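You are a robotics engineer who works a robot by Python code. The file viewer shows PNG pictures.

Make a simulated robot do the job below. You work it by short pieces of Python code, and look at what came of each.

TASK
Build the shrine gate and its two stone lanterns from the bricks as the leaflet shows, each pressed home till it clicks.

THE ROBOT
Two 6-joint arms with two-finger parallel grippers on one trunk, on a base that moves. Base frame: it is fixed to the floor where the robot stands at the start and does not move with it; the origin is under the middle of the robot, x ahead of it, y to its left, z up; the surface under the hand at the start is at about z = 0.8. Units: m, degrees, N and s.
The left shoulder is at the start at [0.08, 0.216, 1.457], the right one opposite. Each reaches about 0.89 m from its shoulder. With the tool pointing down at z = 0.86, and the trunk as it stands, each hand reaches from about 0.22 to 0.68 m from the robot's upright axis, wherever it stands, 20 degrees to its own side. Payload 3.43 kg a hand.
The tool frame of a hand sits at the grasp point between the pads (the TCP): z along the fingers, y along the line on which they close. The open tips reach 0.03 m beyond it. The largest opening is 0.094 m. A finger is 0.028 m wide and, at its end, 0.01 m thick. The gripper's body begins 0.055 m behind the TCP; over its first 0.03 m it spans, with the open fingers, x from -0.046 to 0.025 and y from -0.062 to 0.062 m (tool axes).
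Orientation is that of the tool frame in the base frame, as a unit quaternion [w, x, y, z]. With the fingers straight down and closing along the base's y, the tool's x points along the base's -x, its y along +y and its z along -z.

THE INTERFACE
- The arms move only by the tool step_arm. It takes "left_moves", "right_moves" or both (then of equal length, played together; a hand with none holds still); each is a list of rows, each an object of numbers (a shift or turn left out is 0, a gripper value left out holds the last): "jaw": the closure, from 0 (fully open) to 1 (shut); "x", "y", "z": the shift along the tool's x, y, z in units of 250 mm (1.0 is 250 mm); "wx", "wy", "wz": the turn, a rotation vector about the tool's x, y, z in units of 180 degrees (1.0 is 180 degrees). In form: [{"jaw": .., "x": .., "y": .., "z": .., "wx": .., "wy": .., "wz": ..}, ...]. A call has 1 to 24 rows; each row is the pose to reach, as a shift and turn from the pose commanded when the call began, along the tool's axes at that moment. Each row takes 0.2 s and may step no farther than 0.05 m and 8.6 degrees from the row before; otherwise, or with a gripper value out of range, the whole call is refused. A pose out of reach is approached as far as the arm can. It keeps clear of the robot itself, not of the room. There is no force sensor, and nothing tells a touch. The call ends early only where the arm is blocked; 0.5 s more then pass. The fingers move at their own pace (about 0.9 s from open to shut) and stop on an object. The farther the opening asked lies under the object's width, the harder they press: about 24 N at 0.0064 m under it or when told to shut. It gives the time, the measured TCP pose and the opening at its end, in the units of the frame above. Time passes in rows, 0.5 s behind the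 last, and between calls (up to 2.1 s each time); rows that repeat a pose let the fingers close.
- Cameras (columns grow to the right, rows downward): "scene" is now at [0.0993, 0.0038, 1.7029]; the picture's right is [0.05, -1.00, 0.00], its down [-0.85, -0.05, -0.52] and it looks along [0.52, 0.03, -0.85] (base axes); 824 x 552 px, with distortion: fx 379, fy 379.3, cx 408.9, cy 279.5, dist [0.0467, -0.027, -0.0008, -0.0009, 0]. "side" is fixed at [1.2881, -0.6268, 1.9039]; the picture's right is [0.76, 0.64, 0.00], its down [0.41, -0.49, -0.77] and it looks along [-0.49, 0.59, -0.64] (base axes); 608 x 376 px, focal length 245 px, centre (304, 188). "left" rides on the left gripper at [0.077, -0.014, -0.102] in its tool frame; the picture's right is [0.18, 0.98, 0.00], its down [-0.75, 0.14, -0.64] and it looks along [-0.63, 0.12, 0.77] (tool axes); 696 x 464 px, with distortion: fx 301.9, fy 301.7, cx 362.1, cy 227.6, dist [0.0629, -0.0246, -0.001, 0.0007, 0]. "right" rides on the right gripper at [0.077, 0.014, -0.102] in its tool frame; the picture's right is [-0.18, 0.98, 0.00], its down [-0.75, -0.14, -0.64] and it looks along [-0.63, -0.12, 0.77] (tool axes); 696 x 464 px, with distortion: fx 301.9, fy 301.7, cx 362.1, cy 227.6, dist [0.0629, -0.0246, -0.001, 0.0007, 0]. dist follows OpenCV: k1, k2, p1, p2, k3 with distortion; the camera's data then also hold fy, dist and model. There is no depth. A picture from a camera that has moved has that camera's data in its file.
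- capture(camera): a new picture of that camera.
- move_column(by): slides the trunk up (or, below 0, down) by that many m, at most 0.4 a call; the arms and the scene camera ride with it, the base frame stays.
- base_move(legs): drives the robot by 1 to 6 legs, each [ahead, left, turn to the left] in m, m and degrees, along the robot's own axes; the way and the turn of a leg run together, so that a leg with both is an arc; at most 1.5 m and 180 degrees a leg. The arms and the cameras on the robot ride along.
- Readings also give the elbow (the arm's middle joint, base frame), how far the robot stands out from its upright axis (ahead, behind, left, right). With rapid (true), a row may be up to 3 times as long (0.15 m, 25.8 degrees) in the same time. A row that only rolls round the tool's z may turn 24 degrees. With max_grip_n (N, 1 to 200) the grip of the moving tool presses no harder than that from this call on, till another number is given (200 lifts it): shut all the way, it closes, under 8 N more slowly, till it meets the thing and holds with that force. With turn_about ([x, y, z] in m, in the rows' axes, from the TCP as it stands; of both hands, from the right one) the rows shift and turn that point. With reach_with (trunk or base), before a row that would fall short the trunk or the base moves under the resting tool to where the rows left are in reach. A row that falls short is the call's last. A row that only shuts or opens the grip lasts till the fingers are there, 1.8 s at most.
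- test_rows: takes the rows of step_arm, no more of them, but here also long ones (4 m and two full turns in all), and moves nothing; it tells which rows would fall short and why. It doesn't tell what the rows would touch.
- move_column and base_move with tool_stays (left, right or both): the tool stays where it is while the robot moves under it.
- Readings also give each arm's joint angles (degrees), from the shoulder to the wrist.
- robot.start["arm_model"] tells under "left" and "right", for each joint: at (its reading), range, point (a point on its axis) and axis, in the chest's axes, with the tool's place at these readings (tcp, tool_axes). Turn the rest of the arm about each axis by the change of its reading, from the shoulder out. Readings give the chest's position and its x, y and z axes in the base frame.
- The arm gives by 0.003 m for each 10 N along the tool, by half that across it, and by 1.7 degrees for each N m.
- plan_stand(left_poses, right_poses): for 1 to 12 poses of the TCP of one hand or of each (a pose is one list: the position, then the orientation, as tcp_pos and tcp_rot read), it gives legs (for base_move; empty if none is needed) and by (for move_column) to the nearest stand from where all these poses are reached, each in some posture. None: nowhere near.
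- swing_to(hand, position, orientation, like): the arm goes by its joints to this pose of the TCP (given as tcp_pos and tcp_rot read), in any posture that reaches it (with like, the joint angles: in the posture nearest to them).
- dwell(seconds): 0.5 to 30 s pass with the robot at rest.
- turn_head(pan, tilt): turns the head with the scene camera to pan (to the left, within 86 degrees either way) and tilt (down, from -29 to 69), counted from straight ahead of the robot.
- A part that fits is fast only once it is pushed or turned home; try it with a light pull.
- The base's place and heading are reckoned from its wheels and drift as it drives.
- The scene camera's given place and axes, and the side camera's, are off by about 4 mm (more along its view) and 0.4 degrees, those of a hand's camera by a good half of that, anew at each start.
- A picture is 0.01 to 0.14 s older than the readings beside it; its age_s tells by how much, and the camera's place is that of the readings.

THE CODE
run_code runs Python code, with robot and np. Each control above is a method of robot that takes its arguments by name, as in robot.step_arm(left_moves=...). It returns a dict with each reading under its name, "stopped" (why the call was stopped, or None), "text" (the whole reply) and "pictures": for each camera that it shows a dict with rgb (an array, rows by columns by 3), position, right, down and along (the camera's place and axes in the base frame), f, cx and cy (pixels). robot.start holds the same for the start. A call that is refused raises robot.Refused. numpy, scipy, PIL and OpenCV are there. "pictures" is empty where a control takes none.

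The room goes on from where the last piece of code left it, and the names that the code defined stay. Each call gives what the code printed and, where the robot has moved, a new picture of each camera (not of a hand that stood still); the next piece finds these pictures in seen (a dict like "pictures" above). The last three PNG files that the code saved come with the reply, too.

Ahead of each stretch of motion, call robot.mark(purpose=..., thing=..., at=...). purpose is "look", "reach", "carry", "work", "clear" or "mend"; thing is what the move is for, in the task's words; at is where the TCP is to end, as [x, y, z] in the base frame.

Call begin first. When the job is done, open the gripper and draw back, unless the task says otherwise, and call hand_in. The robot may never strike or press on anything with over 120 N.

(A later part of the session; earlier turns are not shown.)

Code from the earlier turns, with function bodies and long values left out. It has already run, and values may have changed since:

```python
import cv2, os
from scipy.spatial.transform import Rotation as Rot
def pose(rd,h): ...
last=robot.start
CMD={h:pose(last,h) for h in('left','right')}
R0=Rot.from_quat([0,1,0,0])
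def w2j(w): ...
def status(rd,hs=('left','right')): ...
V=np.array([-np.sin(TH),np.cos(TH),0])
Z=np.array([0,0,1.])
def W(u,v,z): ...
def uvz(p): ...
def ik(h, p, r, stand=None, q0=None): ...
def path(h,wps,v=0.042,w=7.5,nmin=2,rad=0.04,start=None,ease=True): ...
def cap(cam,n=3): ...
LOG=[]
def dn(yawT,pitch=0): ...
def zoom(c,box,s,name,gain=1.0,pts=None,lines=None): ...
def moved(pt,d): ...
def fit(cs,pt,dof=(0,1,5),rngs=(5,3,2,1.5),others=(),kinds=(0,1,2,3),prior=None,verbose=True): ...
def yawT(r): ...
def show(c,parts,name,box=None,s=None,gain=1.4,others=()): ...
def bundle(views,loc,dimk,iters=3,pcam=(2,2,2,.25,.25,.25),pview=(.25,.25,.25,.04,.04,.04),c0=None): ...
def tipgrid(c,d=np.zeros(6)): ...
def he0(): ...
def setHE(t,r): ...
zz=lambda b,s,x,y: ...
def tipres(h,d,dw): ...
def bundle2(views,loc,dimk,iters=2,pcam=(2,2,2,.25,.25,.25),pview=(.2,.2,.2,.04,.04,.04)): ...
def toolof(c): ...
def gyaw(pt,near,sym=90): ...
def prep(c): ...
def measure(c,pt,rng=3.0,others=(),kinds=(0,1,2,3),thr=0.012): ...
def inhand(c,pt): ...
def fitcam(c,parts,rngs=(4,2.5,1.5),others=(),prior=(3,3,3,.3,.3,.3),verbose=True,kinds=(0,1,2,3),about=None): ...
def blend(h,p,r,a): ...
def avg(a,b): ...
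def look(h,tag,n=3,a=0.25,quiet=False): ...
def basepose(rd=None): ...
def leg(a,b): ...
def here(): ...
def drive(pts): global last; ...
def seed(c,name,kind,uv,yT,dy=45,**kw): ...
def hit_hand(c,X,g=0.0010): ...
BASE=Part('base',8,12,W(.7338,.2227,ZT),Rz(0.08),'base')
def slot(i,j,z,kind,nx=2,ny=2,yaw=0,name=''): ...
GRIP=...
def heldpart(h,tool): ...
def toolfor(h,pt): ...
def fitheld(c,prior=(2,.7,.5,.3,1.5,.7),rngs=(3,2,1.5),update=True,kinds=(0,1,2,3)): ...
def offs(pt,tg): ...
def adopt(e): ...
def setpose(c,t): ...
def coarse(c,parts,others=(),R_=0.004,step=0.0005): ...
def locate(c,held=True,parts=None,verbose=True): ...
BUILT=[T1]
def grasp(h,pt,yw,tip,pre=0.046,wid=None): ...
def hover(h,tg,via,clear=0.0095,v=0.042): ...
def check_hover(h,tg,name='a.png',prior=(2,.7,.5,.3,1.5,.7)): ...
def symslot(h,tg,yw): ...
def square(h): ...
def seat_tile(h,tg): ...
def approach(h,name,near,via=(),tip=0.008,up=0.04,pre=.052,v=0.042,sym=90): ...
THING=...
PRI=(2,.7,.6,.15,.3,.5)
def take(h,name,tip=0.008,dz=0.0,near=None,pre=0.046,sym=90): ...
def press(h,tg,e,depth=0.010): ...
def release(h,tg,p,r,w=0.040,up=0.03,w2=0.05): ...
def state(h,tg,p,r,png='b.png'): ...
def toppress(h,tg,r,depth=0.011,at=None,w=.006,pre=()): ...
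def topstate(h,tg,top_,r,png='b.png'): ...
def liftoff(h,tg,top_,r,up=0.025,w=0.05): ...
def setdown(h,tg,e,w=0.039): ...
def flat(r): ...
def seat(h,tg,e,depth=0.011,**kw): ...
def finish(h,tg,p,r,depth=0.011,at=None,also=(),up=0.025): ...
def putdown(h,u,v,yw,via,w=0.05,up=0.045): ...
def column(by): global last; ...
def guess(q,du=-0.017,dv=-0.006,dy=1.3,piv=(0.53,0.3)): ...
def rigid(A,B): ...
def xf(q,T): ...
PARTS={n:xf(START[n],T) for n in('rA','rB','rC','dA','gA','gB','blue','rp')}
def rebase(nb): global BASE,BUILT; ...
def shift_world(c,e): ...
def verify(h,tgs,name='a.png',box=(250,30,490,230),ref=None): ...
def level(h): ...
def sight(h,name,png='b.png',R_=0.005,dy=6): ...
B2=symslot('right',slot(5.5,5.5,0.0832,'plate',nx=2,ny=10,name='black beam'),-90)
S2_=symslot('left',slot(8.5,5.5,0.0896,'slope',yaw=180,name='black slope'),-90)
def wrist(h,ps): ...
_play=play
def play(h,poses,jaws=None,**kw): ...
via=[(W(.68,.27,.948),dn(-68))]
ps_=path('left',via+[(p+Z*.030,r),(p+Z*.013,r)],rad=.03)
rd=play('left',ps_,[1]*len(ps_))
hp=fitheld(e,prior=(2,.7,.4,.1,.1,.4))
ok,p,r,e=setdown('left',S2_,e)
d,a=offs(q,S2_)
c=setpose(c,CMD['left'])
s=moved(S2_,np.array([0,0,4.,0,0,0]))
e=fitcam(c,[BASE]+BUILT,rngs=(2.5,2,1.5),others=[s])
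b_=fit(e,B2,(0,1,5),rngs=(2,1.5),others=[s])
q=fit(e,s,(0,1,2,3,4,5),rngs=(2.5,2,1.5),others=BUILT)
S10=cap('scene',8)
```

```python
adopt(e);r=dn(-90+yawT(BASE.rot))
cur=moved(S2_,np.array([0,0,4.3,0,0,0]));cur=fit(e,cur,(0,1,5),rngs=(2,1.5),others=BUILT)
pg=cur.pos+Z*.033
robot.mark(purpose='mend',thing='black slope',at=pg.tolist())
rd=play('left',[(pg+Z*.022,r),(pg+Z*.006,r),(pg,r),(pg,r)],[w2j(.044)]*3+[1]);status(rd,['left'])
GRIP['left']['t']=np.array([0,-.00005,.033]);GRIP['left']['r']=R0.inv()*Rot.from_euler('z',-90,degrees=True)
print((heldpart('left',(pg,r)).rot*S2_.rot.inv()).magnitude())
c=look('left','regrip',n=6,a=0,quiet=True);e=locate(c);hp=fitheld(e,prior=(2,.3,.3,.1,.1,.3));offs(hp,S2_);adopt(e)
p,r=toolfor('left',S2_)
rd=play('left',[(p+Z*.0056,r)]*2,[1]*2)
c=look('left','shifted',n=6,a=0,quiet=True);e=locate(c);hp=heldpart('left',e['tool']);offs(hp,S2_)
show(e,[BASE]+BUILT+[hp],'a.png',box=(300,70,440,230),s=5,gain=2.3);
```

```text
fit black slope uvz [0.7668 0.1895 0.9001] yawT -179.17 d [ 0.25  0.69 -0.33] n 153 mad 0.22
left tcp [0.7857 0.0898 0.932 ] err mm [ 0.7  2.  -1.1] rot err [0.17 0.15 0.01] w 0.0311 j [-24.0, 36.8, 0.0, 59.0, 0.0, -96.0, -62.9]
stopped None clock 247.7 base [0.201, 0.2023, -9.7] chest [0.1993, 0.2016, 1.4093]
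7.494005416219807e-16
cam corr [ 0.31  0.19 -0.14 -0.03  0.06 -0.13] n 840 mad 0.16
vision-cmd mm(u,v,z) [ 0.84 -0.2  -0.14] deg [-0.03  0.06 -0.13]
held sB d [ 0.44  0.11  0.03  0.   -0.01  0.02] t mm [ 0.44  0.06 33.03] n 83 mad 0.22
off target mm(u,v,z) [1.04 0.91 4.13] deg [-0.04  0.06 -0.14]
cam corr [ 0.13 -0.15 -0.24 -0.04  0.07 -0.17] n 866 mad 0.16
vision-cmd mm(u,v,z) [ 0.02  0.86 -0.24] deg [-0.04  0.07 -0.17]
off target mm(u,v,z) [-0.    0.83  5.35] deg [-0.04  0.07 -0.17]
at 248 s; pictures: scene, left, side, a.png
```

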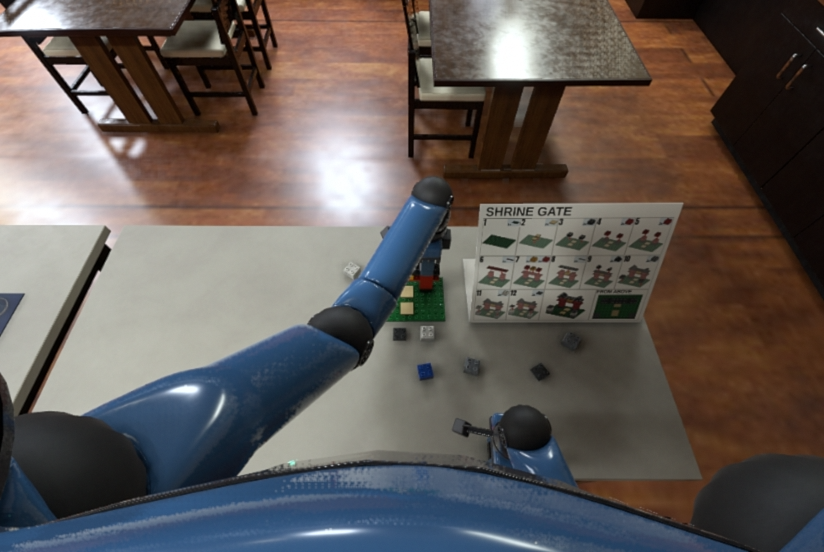

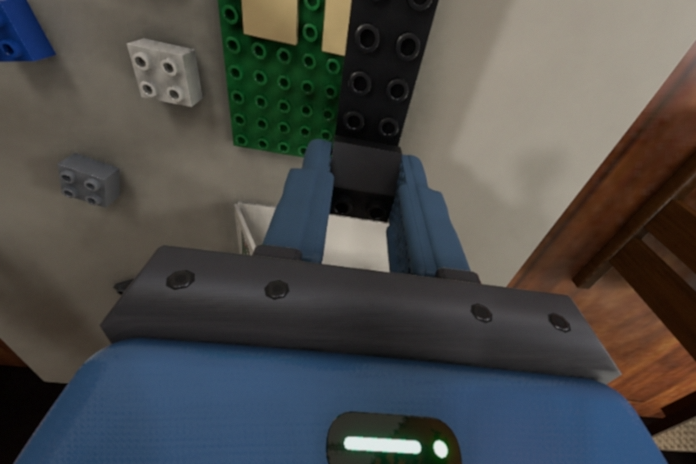

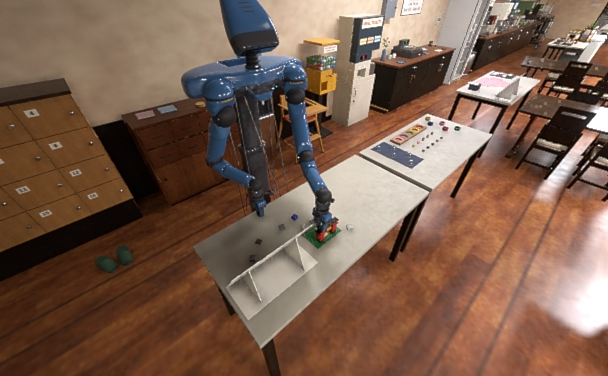

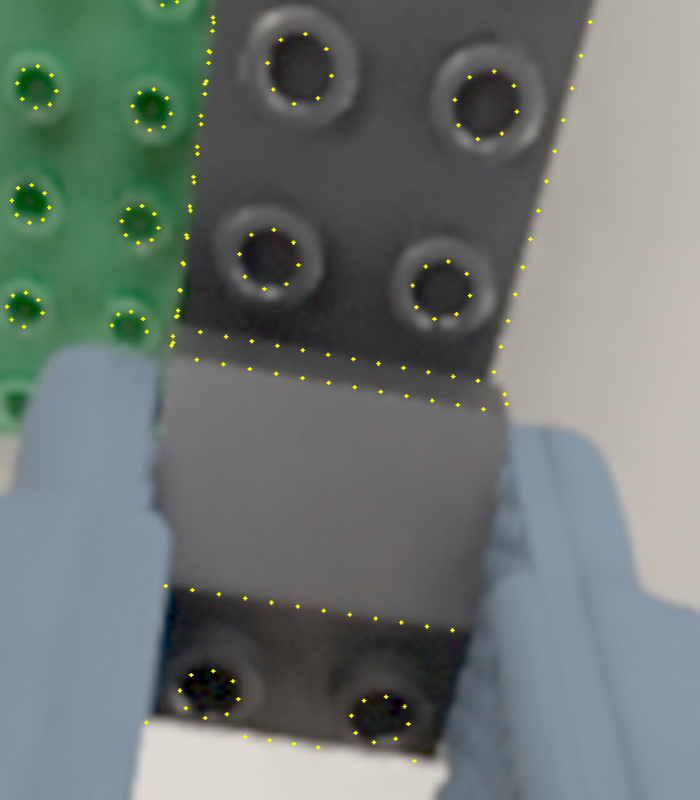

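```python
adopt(e);p,r=toolfor('left',S2_);p=p-V*0.0001
rd=play('left',[(p+Z*.0052,r)]*2,[1]*2)
c=look('left','shifted',n=6,a=0,quiet=True);e=locate(c);hp=heldpart('left',e['tool']);d,a=offs(hp,S2_)
if np.hypot(d[0],d[1])<0.45:
    robot.mark(purpose='work',thing='black slope',at=p.tolist())
    rd=play('left',[(p+Z*.003,r),(p+Z*.0005,r)],[1]*2)
    c=look('left','lowered',n=6,a=0,quiet=True);e=locate(c);hp=heldpart('left',e['tool']);d,a=offs(hp,S2_)
```

```text
cam corr [-0.16  0.37  1.66  0.18 -0.44  0.19] n 1031 mad 0.16
vision-cmd mm(u,v,z) [-1.07 -0.78  0.16] deg [ 0.18 -0.44  0.19]
off target mm(u,v,z) [-0.85 -0.72  5.36] deg [ 0.18 -0.44  0.19]
at 249 s; pictures: scene, side
```

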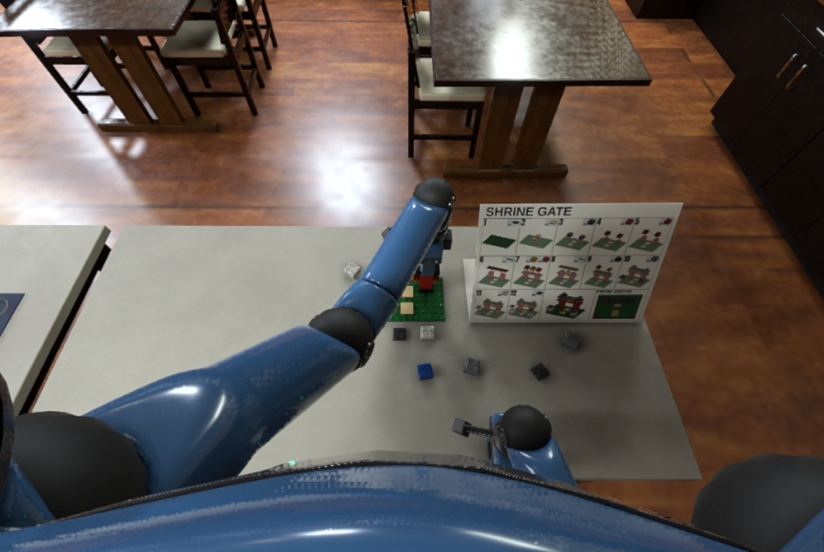

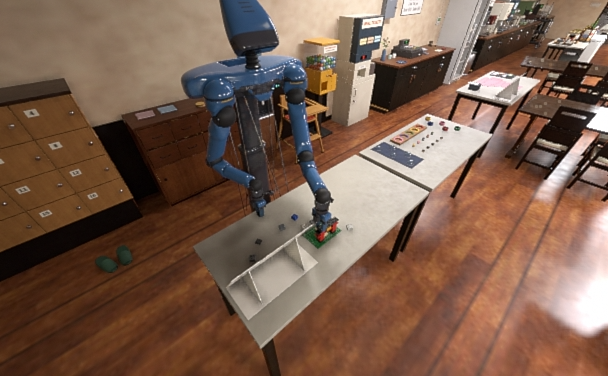

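```python
cs=[x for x in LOG if x['hand']=='left'][-3:]
def shift(a,b,box):
    x0,y0,x1,y1=box;A=cv2.cvtColor(a['rgb'],cv2.COLOR_RGB2GRAY).astype(np.float32)[y0:y1,x0:x1];B=cv2.cvtColor(b['rgb'],cv2.COLOR_RGB2GRAY).astype(np.float32)[y0:y1,x0:x1]
    M=np.eye(2,3,dtype=np.float32);cv2.findTransformECC(A,B,M,cv2.MOTION_TRANSLATION);return M[:,2].round(2)
for a,b in zip(cs,cs[1:]): print('beam',shift(a,b,(345,60,400,135)),'plate',shift(a,b,(240,50,330,135)),'slope',shift(a,b,(340,180,385,215)),'white',shift(a,b,(120,30,210,115)))
for x in cs:
    print(x['tag'],'cmd',uvz(x['cmd'][0]),'rd',uvz(x['tcp'][0]),'cam',uvz(x['camtool'][0]),np.degrees((x['tcp'][1]*r.inv()).as_rotvec()).round(2))
    for d0 in([0,0,0],[.0005,.0005,0],[-.0005,-.0005,0]):
        k=setpose(x,(x['cmd'][0]+d0,r));e_=fitcam(k,[BASE]+BUILT,rngs=(3,2,1.5,1.5),others=[heldpart('left',k['tool'])],verbose=False)
        print('  ',(uvz(heldpart('left',e_['tool']).pos-S2_.pos)*1e3).round(2),np.degrees((e_['tool'][1]*r.inv()).as_rotvec()).round(2))
print(last['left_joint angles'])
```

```text
beam [ 2.48 -0.6 ] plate [ 1.97 -0.33] slope [0.02 0.02] white [ 2.76 -0.29]
beam [ 2.89 -3.46] plate [-0.   -1.93] slope [-0.04 -0.05] white [-1.32 -2.98]
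regrip cmd [0.7668 0.1895 0.9331] rd [0.7673 0.1916 0.932 ] cam [0.7667 0.1908 0.9335] [ 0.16  0.16 -0.  ]
   [1.02 0.94 4.14] [-0.04  0.06 -0.14]
   [1.02 0.94 4.13] [-0.04  0.06 -0.14]
   [1.02 0.94 4.13] [-0.04  0.06 -0.14]
shifted cmd [0.7666 0.1883 0.9344] rd [0.7669 0.1918 0.9339] cam [0.7666 0.1911 0.9326] [ 0.16  0.16 -0.  ]
   [-0.02  0.83  5.35] [-0.04  0.07 -0.17]
   [-0.02  0.83  5.35] [-0.04  0.07 -0.17]
   [-0.02  0.83  5.35] [-0.04  0.07 -0.17]
shifted cmd [0.7666 0.1882 0.934 ] rd [0.7657 0.1915 0.9326] cam [0.7669 0.1897 0.9331] [ 0.46 -0.35  0.32]
   [-0.83 -0.74  5.37] [ 0.18 -0.44  0.19]
   [-0.84 -0.74  5.38] [ 0.18 -0.45  0.18]
   [-0.83 -0.74  5.37] [ 0.18 -0.44  0.19]
[-24.4, 36.3, 0.0, 60.0, -0.5, -96.3, -62.1]
at 249 s; pictures: none, as the robot has not moved
```

```python
adopt(e);p0,r0=CMD['left'];hp=heldpart('left',CMD['left']);off=hp.pos-S2_.pos;p=p0-off;o=off*[1,1,0]
robot.mark(purpose='mend',thing='black slope',at=p.tolist())
rd=play('left',[(p+o*.7+Z*.003,r0),(p+o*.2+Z*.0022,r0),(p-o*.4+Z*.002,r0),(p+Z*.001,r0)],[1]*4)
c=look('left','lowered',n=6,a=0,quiet=True);e=locate(c);hp=fitheld(e,prior=(2,.3,.3,.1,.1,.3),update=False);d,a=offs(hp,S2_)
```

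```text
cam corr [0.26 0.35 0.48 0.   0.01 0.27] n 919 mad 0.15
vision-cmd mm(u,v,z) [ 0.34 -0.61  1.98] deg [0.   0.01 0.27]
held sB d [-0.03  0.03  0.12 -0.   -0.01  0.04] t mm [ 0.41  0.09 33.15] n 89 mad 0.25
off target mm(u,v,z) [ 0.35 -0.64  2.86] deg [ 0.17 -0.43  0.42]
at 250 s; pictures: scene, side
```

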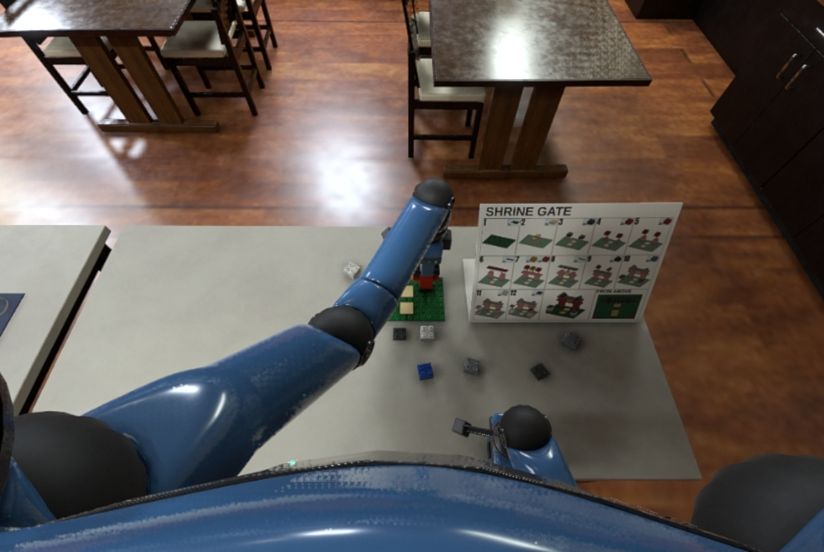

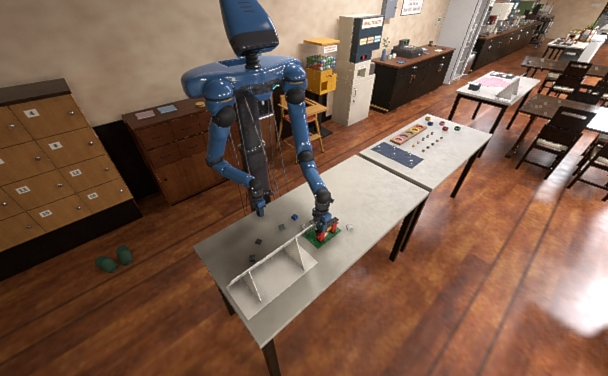

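```python
robot.mark(purpose='work',thing='black slope',at=p.tolist())
rd=play('left',[(p-Z*z,r0) for z in(.002,.006,.010)],[1]*3);status(rd,['left'])
c=look('left','pressed',n=6,a=0,quiet=True);c=setpose(c,(p+Z*.001,r0));hp=heldpart('left',c['tool'])
e=fitcam(coarse(c,[BASE]+BUILT,[hp]),[BASE]+BUILT,rngs=(2.5,2,1.5),others=[hp]);hp=fitheld(e,prior=(2,.3,1,.1,.1,.3),update=False);d,a=offs(hp,S2_);print('tool',(uvz(e['tool'][0]-p)*1e3).round(2))
show(e,[BASE]+BUILT+[S2_],'a.png',box=(300,70,440,230),s=4,gain=2.3);
```

```text
left tcp [0.7852 0.0884 0.9273] err mm [0.8 1.9 8.5] rot err [ 0.1  -0.22  0.22] w 0.0311 j [-24.3, 36.9, 0.0, 57.6, -0.7, -94.4, -62.3]
stopped None clock 250.9 base [0.2009, 0.2023, -9.7] chest [0.1961, 0.2028, 1.4101]
cam corr [-0.51  0.79  1.62  0.   -0.37  0.18] n 1015 mad 0.16
held sB d [-0.61  0.02  1.32 -0.   -0.01  0.01] t mm [-0.18  0.08 34.35] n 76 mad 0.20
off target mm(u,v,z) [ 0.32 -1.29 -1.71] deg [ 0.17 -0.81  0.36]
tool [ 0.09 -0.7  -0.38]
at 251 s; pictures: scene, left, side, a.png
```

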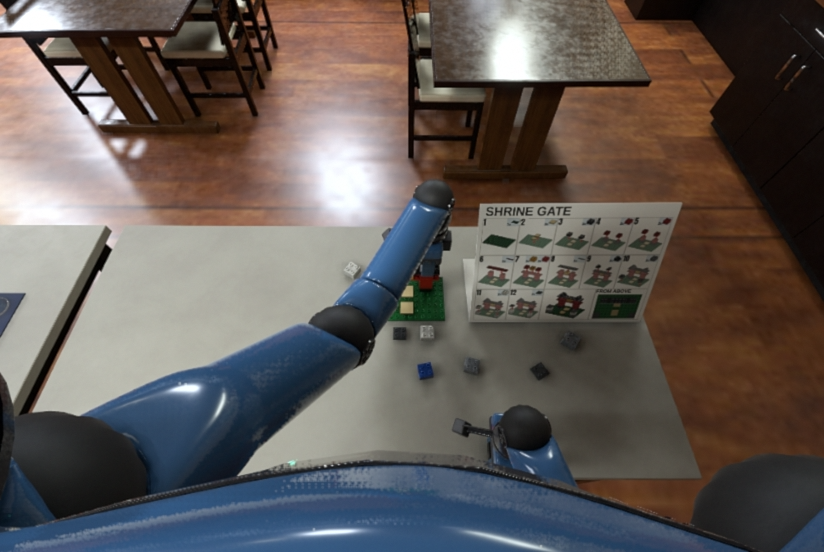

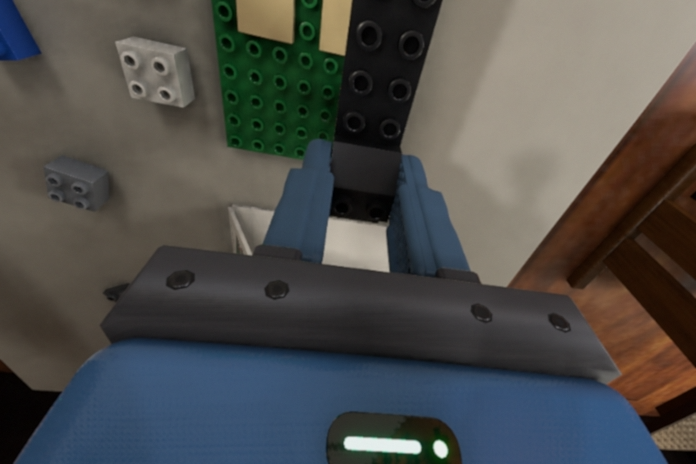

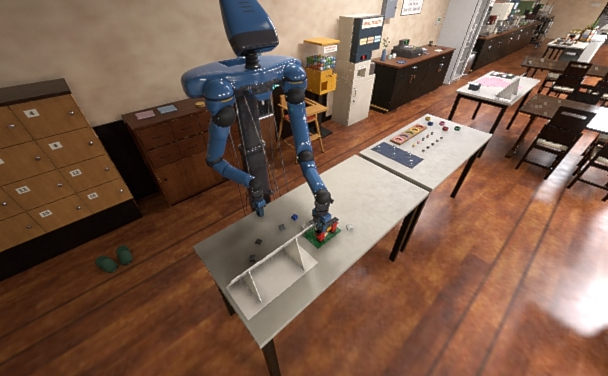

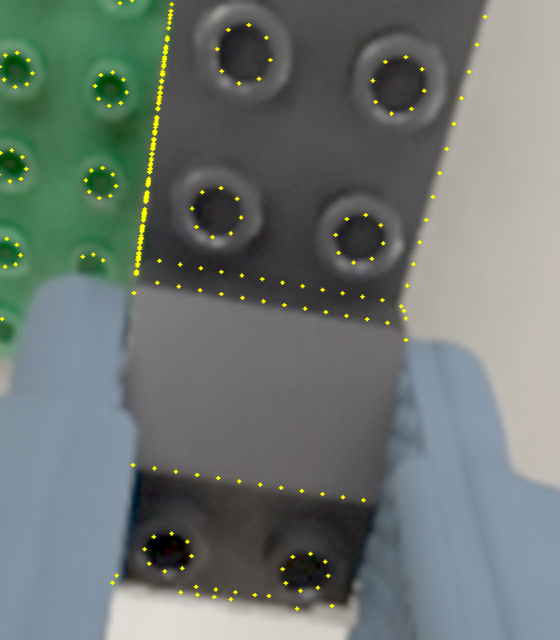

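```python
import inspect
print(PRI,THING)
for k,v in PARTS.items(): print(k,uvz(v.pos).round(4),round(yawT(v.rot),1),v.kind,v.nx,v.ny)
status(last)
print(GRIP)
```

```text
(2, 0.7, 0.6, 0.15, 0.3, 0.5) {'kB': 'black brick', 'rE': 'red brick', 'rF': 'red brick', 'wB': 'white brick', 'wA': 'white brick', 'dB': 'dark grey plate', 'dA': 'dark grey plate', 'sA': 'black slope', 'sB': 'black slope', 'rA': 'red brick', 'rB': 'red brick', 'rC': 'red brick', 'rD': 'red brick', 'ye': 'yellow brick', 'rp': 'red beam', 'kp': 'black beam', 'gA': 'grey brick', 'gB': 'grey brick'}
rA [0.5278 0.4002 0.8001] 0.7 brick 2 2
rB [0.5048 0.315  0.7998] -4.8 brick 2 2
rC [0.435  0.2191 0.7998] 51.3 brick 2 2
dA [ 0.5483 -0.074   0.7998] 30.7 plate 2 2
gA [0.5551 0.0828 0.7998] -14.6 brick 2 2
gB [ 0.6262 -0.1569  0.7998] -35.4 brick 2 2
blue [0.5405 0.1895 0.7998] 11.8 brick 2 2
rp [ 0.5323 -0.2023  0.7976] 1.8 plate 2 10
rD [0.4506 0.0953 0.7998] 19.7 brick 2 2
ye [0.6742 0.4672 0.7994] 38.4 brick 2 2
wA [0.8117 0.3825 0.7998] -32.0 brick 2 2
wB [0.6347 0.1842 0.7998] 1.1 brick 2 2
dB [0.6348 0.2518 0.7998] 1.1 plate 2 2
kp [ 0.4598 -0.2395  0.7996] 0.5 plate 2 10
sA [0.3789 0.0471 0.7999] -1.9 slope 2 2
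left tcp [0.7852 0.0884 0.9273] err mm [0.8 1.9 8.5] rot err [ 0.1  -0.22  0.22] w 0.0311 j [-24.3, 36.9, 0.0, 57.6, -0.7, -94.4, -62.3]
right tcp [ 0.3792 -0.0016  0.8327] err mm [-2.2  0.7 -0.4] rot err [-0.07  0.03  0.01] w 0.0309 j [-18.8, -34.5, 0.0, 121.7, 0.0, -87.4, 108.8]
stopped None clock 250.9 base [0.2009, 0.2023, -9.7] chest [0.1961, 0.2028, 1.4101]
{'left': {'kind': 'slope', 'nx': 2, 'ny': 2, 't': array([0.0004, 0.0001, 0.033 ]), 'r': Rotation.from_matrix(array([[ 0.0003, -1.    ,  0.0001],
                            [-1.    , -0.0003,  0.    ],
                            [-0.    , -0.0001, -1.    ]])), 'name': 'sB'}, 'right': {'kind': 'slope', 'nx': 2, 'ny': 2, 't': array([-0.001 ,  0.0001,  0.033 ]), 'r': Rotation.from_matrix(array([[-0.0011,  1.    ,  0.0014],
                            [ 1.    ,  0.0011, -0.    ],
                            [-0.0001,  0.0014, -1.    ]])), 'name': 'sA'}}
at 251 s; pictures: none, as the robot has not moved
```

```python
print(p,yawT(r0*R0.inv()) if False else '',CMD['left'][0])
rd=release('left',S2_,p,r0);status(rd,['left'])
BUILT.append(S2_);e=verify('left',[S2_]);adopt(e)
```

```text
[0.7844 0.0865 0.9288]  [0.7844 0.0865 0.9188]
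left tcp [0.786  0.0894 0.9577] err mm [ 1.6  2.9 -1.1] rot err [0.3  0.42 0.3 ] w 0.05 j [-24.3, 36.9, 0.0, 63.4, -0.5, -100.4, -62.4]
stopped None clock 252.5 base [0.2009, 0.2023, -9.7] chest [0.1997, 0.2013, 1.41]
vision-cmd [ 0.61 -0.33 -1.17]
black slope height only: 0.37 mm; free: off target mm(u,v,z) [ 0.05 -0.36 -0.23] deg [ 0.    0.   -0.03]
at 253 s; pictures: scene, left, side, a.png
```

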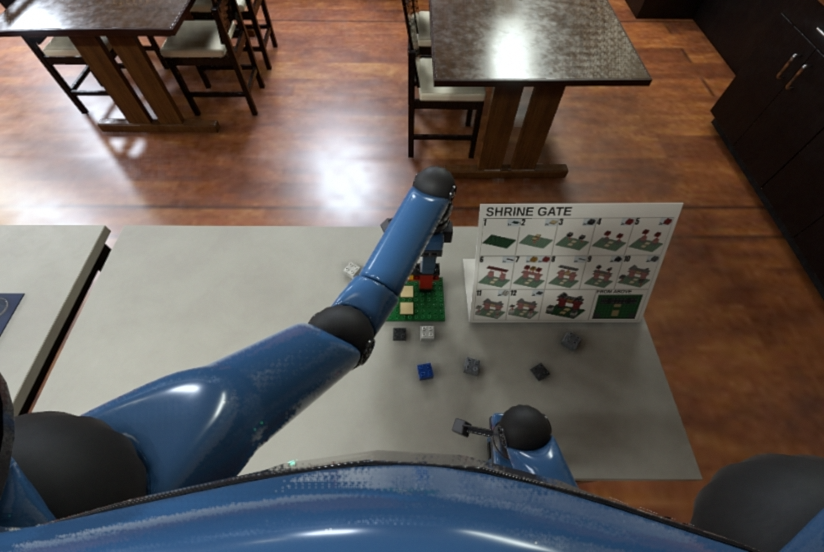

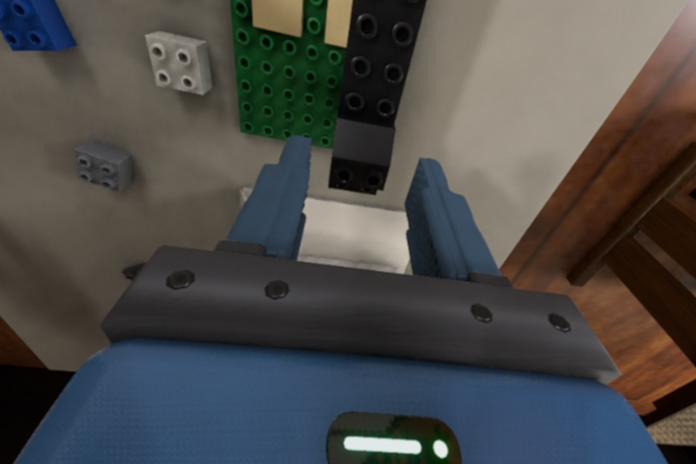

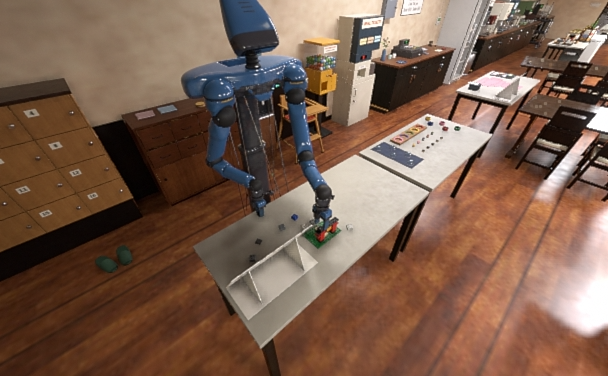

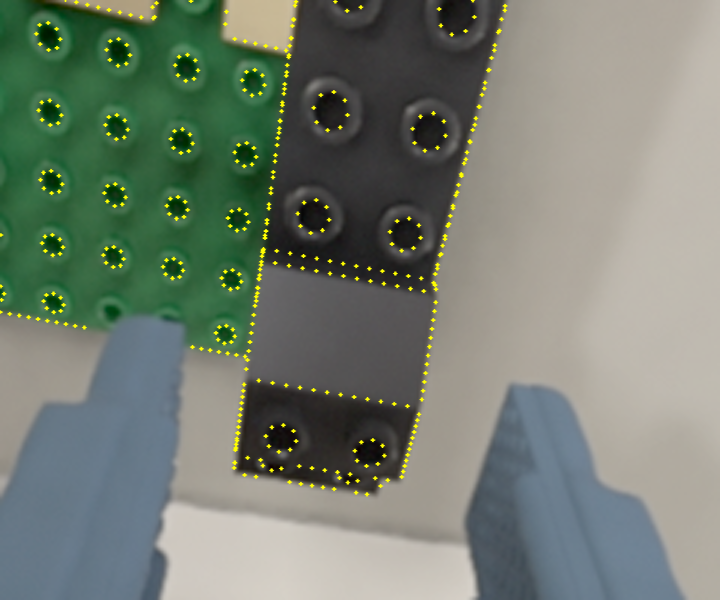

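```python
h='left'
yw=gyaw(PARTS['gA'],-95,90);print(yw)
via=[(W(0.65,0.172,0.955),dn(-95))]
pg=PARTS['gA'].pos+Z*(0.038+0.04)
ps=path(h,via+[(pg,dn(yw))],rad=.06);print(len(ps),wrist(h,ps))
if wrist(h,ps)>-114:
    q=approach(h,'gA',-95,via=via);print(uvz(q.pos),yawT(q.rot))
```

```text
-104.62287294650375
8 -108.3
left tcp [0.5618 0.0117 0.8797] err mm [0.7 2.1 1.9] rot err [0.13 0.22 0.36] w 0.0521 j [-48.1, 17.2, 0.0, 81.0, 0.1, -98.4, -54.1]
stopped None clock 254.6 base [0.201, 0.2023, -9.7] chest [0.1995, 0.2013, 1.41]
left gA hover meas-cmd mm [0.8  1.75 1.69] deg [0.1  0.17 0.44] | rd-cam [-0.2  0.6  0.5] w 0.0521
fit gA uvz [0.5556 0.084  0.7998] yawT -15.14 d [ 0.07  0.54 -0.52] n 149 mad 0.16
fit gA uvz [0.5555 0.0835 0.7987] yawT -15.10 d [-0.14 -0.54 -1.14  0.04] n 156 mad 0.17
fit gA uvz [0.5555 0.0834 0.7986] yawT -15.10 d [-0.15 -0.57  0.04] n 153 mad 0.17
[0.5555 0.0834 0.7986] -15.103293807364253
at 255 s; pictures: scene, left, side, b.png
```

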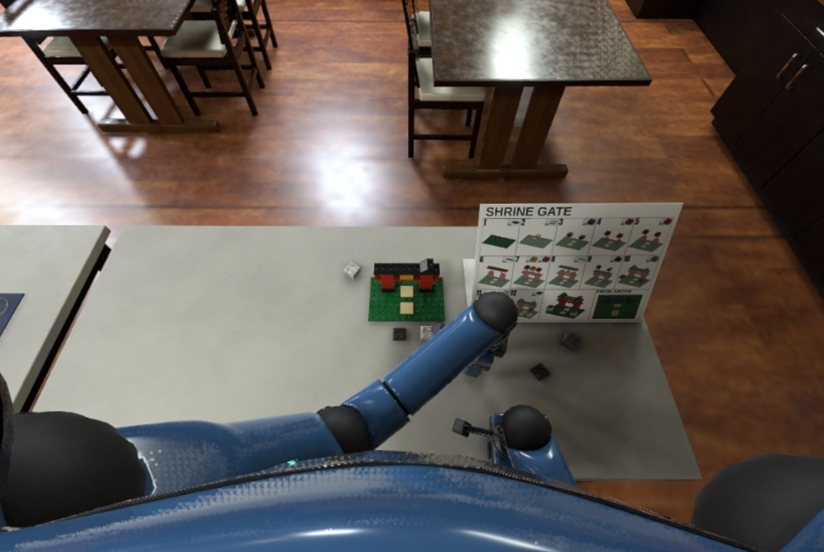

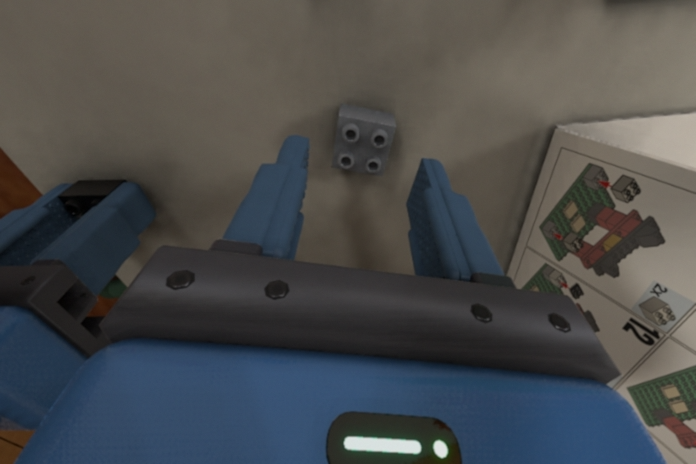

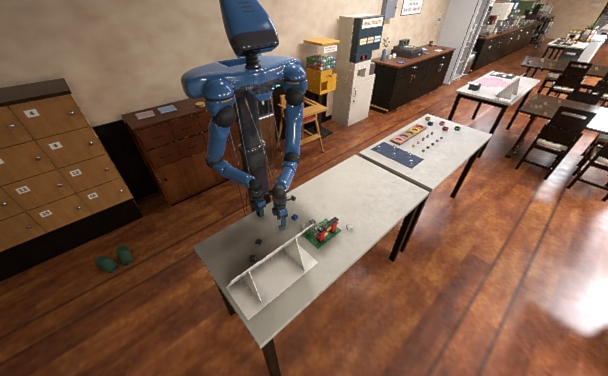

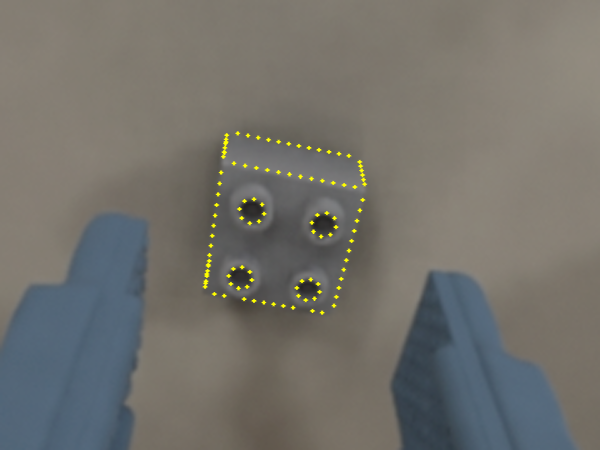

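```python
h='left'
c=take(h,'gA')
S1_=slot(2.5,5.5,0.0896,'slope',yaw=0,name='black slope')
pS,rS=toolfor('right',S1_);print(uvz(pS),yawT(rS*R0.inv()))
p0,r0=CMD['left']
pl=path('left',[(p0+Z*.05,r0),(W(0.59,0.47,0.885),dn(-5))],rad=.04)
p1,r1=CMD['right']
hv=pS+Z*0.0095
pr=path('right',[(p1+Z*.05,r1),(W(0.60,0.19,0.935),rS),(hv+Z*.022+W(-0.05,-0.028,0)*[1,1,0],rS),(hv+Z*.02,rS),(hv,rS)],rad=.04)
print(len(pl),wrist('left',pl),len(pr),wrist('right',pr))
for q in pr: print(uvz(q[0]).round(3),ik('right',*q)[:2])
```

```text
grip width 0.0307 stopped None
held gA d [-1.32 -0.02  0.25  0.02 -0.23 -0.14] t mm [-1.32 -0.12 38.25] n 116 mad 0.27
[0.7646 0.2857 0.9288] -88.77572161029859
16 -104.6 14 -111.5
[0.378 0.048 0.853] (array([-18.5, -35. ,   0. , 125.5,   0. , -90.5, 108.2]), 0.0)
[0.394 0.058 0.884] (array([-20.5, -32.1,   0. , 129.8,   0. , -97.8, 110.2]), 0.0)
[0.427 0.079 0.894] (array([ -23.3,  -25.5,    0. ,  127.9,    0. , -102.5,  112.3]), 0.0)
[0.459 0.1   0.902] (array([ -25.2,  -18.8,    0. ,  124.7,    0. , -106. ,  113.8]), 0.0)
[0.492 0.121 0.91 ] (array([ -26.6,  -12.2,    0. ,  120.8,    0.1, -108.7,  114.7]), 0.0)
[0.525 0.142 0.917] (array([ -27.6,   -5.8,    0. ,  116.2,    0.1, -110.5,  115.3]), 0.0)
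[0.558 0.163 0.925] (array([ -28.4,    0.6,    0. ,  110.9,    0.1, -111.5,  115.6]), 0.0)
[0.591 0.184 0.933] (array([ -29. ,    6.8,    0. ,  104.9,    0.1, -111.6,  115.6]), 0.0)
[0.624 0.204 0.94 ] (array([ -29.5,   13. ,    0. ,   98.1,    0.1, -111.1,  116.1]), 0.0)
[0.657 0.224 0.948] (array([ -29.7,   19.3,    0. ,   90.4,    0.1, -109.7,  116.3]), 0.0)
[0.691 0.244 0.955] (array([ -30. ,   25.8,    0. ,   81.6,    0.1, -107.4,  116.6]), 0.0)
[0.725 0.264 0.959] (array([ -30.1,   32.7,    0. ,   70.8,    0.1, -103.5,  116.7]), 0.0)
[0.759 0.283 0.956] (array([-30.2,  40.6,   0. ,  56.2,   0.1, -96.8, 116.8]), 0.0)
[0.765 0.286 0.938] (array([-30.3,  42.2,   0. ,  50.2,   0.1, -92.4, 116.8]), 0.0)
at 256 s; pictures: scene, left, side
```

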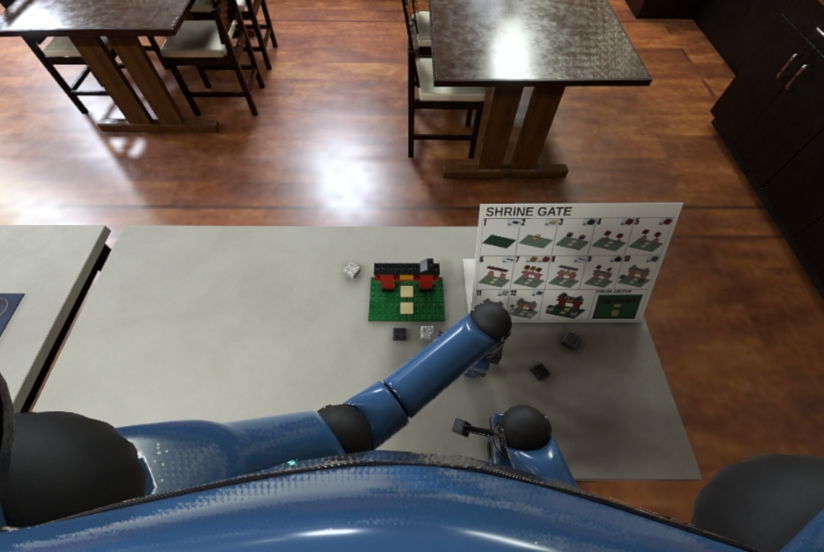

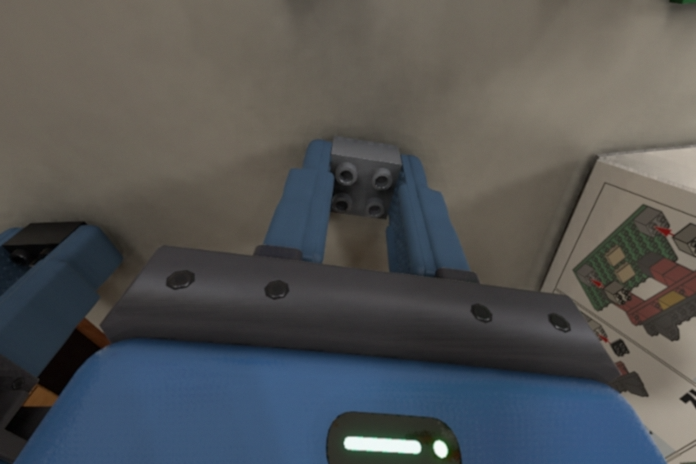

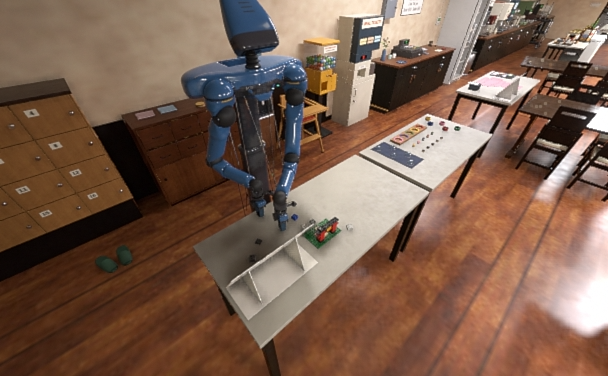

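```python
robot.mark(purpose='carry',thing='grey brick',at=pl[-1][0].tolist())
rd=play('left',pl,[1]*len(pl));status(rd,['left'])
robot.mark(purpose='carry',thing='black slope',at=pS.tolist())
pr=path('right',[(p1+Z*.05,r1),(W(0.60,0.19,0.93),rS),(hv+Z*.018+W(-0.05,-0.028,0)*[1,1,0],rS),(hv+Z*.016,rS),(hv,rS)],rad=.04)
rd=play('right',pr,[1]*len(pr));status(rd,['right'])
e=check_hover('right',S1_,prior=PRI)
```

```text
left tcp [0.6475 0.392  0.885 ] err mm [1.2 3.  0. ] rot err [ 0.1  -0.13  0.33] w 0.0307 j [7.5, -3.3, 0.0, 107.8, -0.1, -104.3, -10.4]
stopped None clock 260.2 base [0.201, 0.2023, -9.7] chest [0.1996, 0.2013, 1.41]
right tcp [0.7948 0.184  0.9396] err mm [-0.6  0.6  1.3] rot err [ 0.07 -0.16  0.11] w 0.0309 j [-30.1, 42.2, 0.0, 50.4, 0.0, -92.4, 116.9]
stopped None clock 263.5 base [0.201, 0.2023, -9.7] chest [0.1995, 0.2012, 1.41]
right black slope hover meas-cmd mm [0.19 1.   0.56] deg [ 0.06 -0.12  0.11] | rd-cam [-1.5 -0.9  1.5] w 0.0309
cam corr [-0.65  0.3  -0.5  -0.16 -0.22  0.08] n 1468 mad 0.21
vision-cmd mm(u,v,z) [ 0.07 -1.7   1.  ] deg [-0.16 -0.22  0.08]
held sA d [-0.04  0.07  0.1   0.01 -0.09 -0.09] t mm [-1.03  0.15 33.1 ] n 85 mad 0.35
off target mm(u,v,z) [ 0.29 -1.56 10.54] deg [-0.24 -0.23  0.19]
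at 264 s; pictures: scene, right, left, side, a.png
```

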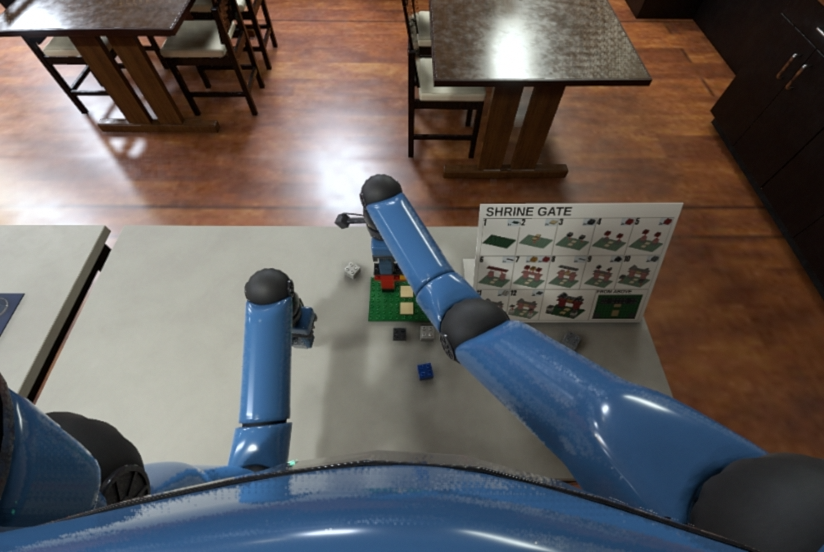

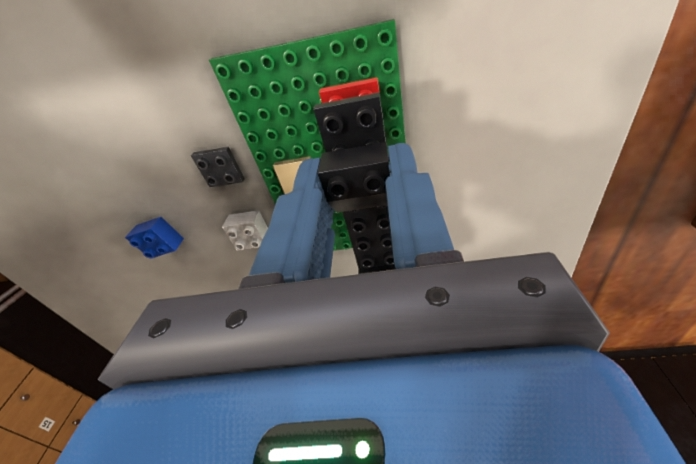

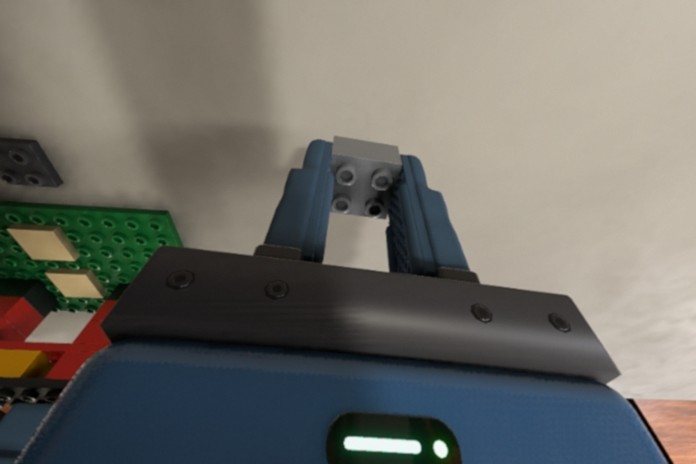

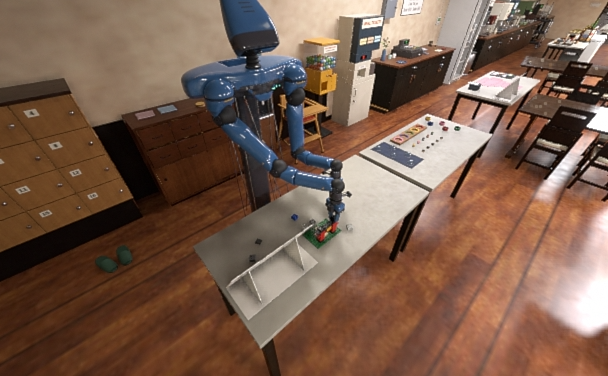

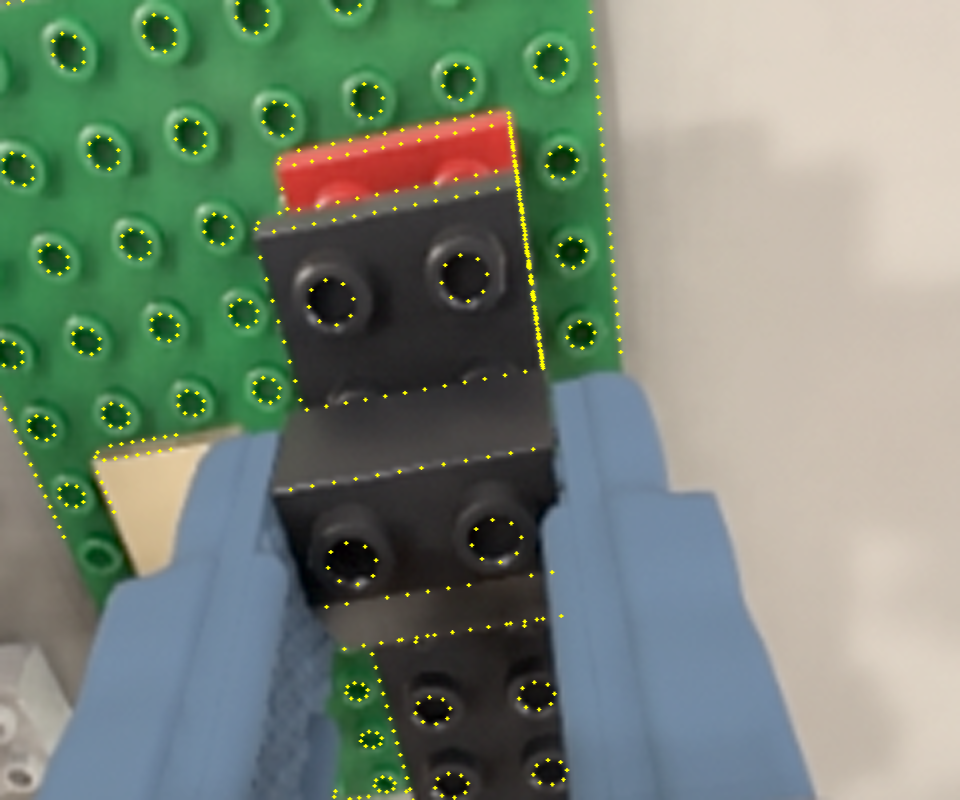

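```python
h='right'
hp=heldpart(h,e['tool'])
try:
    qb=fit(e,B2,(0,1,2,5),rngs=(2,1.5),others=[hp]+[q for q in BUILT if q is not B2],prior=(2,2,1,1));offs(qb,B2)
except Exception as ex: print('ERR',ex)
adopt(e);p,r=toolfor(h,S1_)
robot.mark(purpose='carry',thing='black slope',at=p.tolist())
rd=play(h,[(p+Z*z,r) for z in(.007,.004,.0015)],[1]*3)
def peek(h,tg,name='a.png'):
    c=look(h,'peek',a=0);e=locate(c);hp=fitheld(e,prior=PRI,update=False);offs(hp,tg)
    print('tool vs home',(uvz(e['tool'][0]-toolfor(h,tg)[0])*1e3).round(2))
    show(e,[BASE]+BUILT+[hp],name,box=(250,50,490,250),s=4);return e
e=peek(h,S1_)
```

```text
fit black beam uvz [0.7658 0.2367 0.8893] yawT 1.23 d [ 0.07 -0.06 -0.1   0.07] n 259 mad 0.23
off target mm(u,v,z) [ 0.07 -0.05 -0.1 ] deg [0.   0.   0.07]
right peek meas-cmd mm [1.58 1.8  1.82] deg [-0.    0.17 -0.34] | rd-cam [-0.3  0.3  0.4] w 0.0309
cam corr [ 0.06  0.32 -0.03 -0.12  0.01 -0.07] n 1410 mad 0.21
vision-cmd mm(u,v,z) [0.02 0.33 2.97] deg [-0.12  0.01 -0.07]
held sA d [-0.17  0.13 -0.06 -0.   -0.1  -0.06] t mm [-1.21  0.28 33.04] n 89 mad 0.28
off target mm(u,v,z) [0.15 0.08 4.52] deg [-0.21  0.02 -0.01]
tool vs home [0.02 0.33 4.47]
at 264 s; pictures: scene, right, side, a.png
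```

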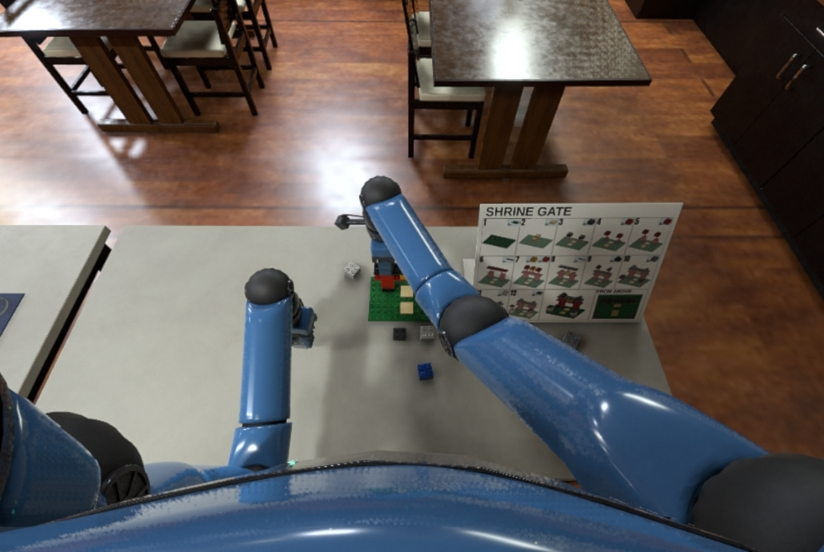

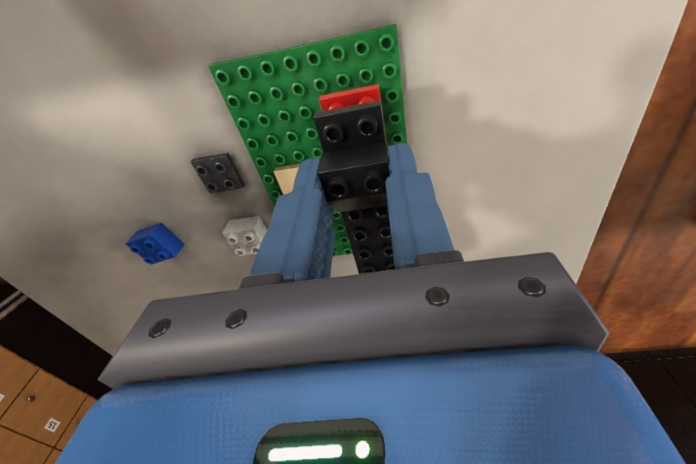

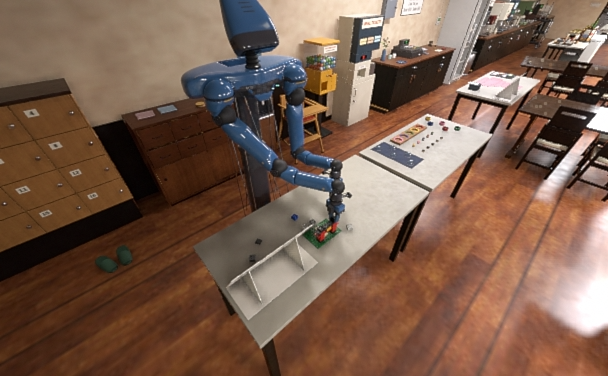

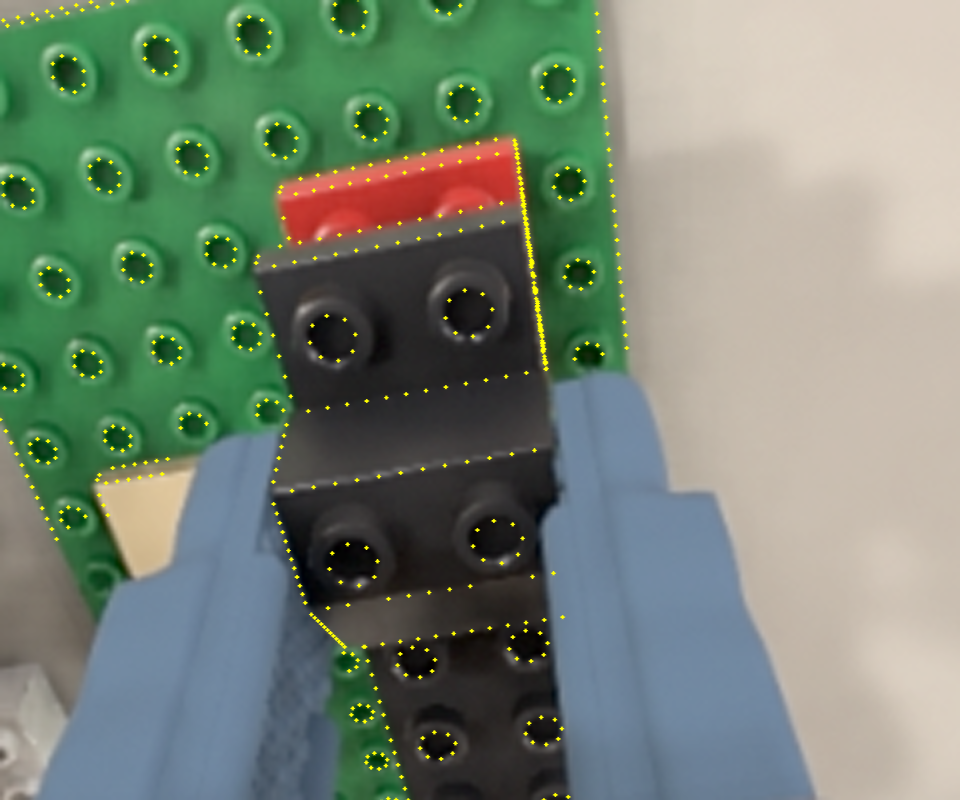

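```python
D=lambda du,dv,dz=0: BASE.rot.apply([du*1e-3,dv*1e-3,0])+Z*dz*1e-3
robot.mark(purpose='work',thing='black slope',at=p.tolist())
rd=play(h,[(p+D(-.1,-.6,2.3),r),(p+D(-.1,-1.0,1.8),r)],[1]*2)
e=peek(h,S1_)
```

```text
right peek meas-cmd mm [1.8  2.76 1.45] deg [ 0.02  0.18 -0.33] | rd-cam [-0.3  0.4  0.3] w 0.0309
cam corr [ 0.12  0.41 -0.33 -0.15 -0.06 -0.02] n 1403 mad 0.21
vision-cmd mm(u,v,z) [-0.06  1.42  2.67] deg [-0.15 -0.06 -0.02]
held sA d [-0.19  0.17 -0.02  0.   -0.1  -0.03] t mm [-1.22  0.32 33.08] n 84 mad 0.29
off target mm(u,v,z) [0.08 0.15 4.49] deg [-0.24 -0.05  0.01]
tool vs home [-0.14  0.42  4.47]
at 265 s; pictures: scene, side, a.png
```

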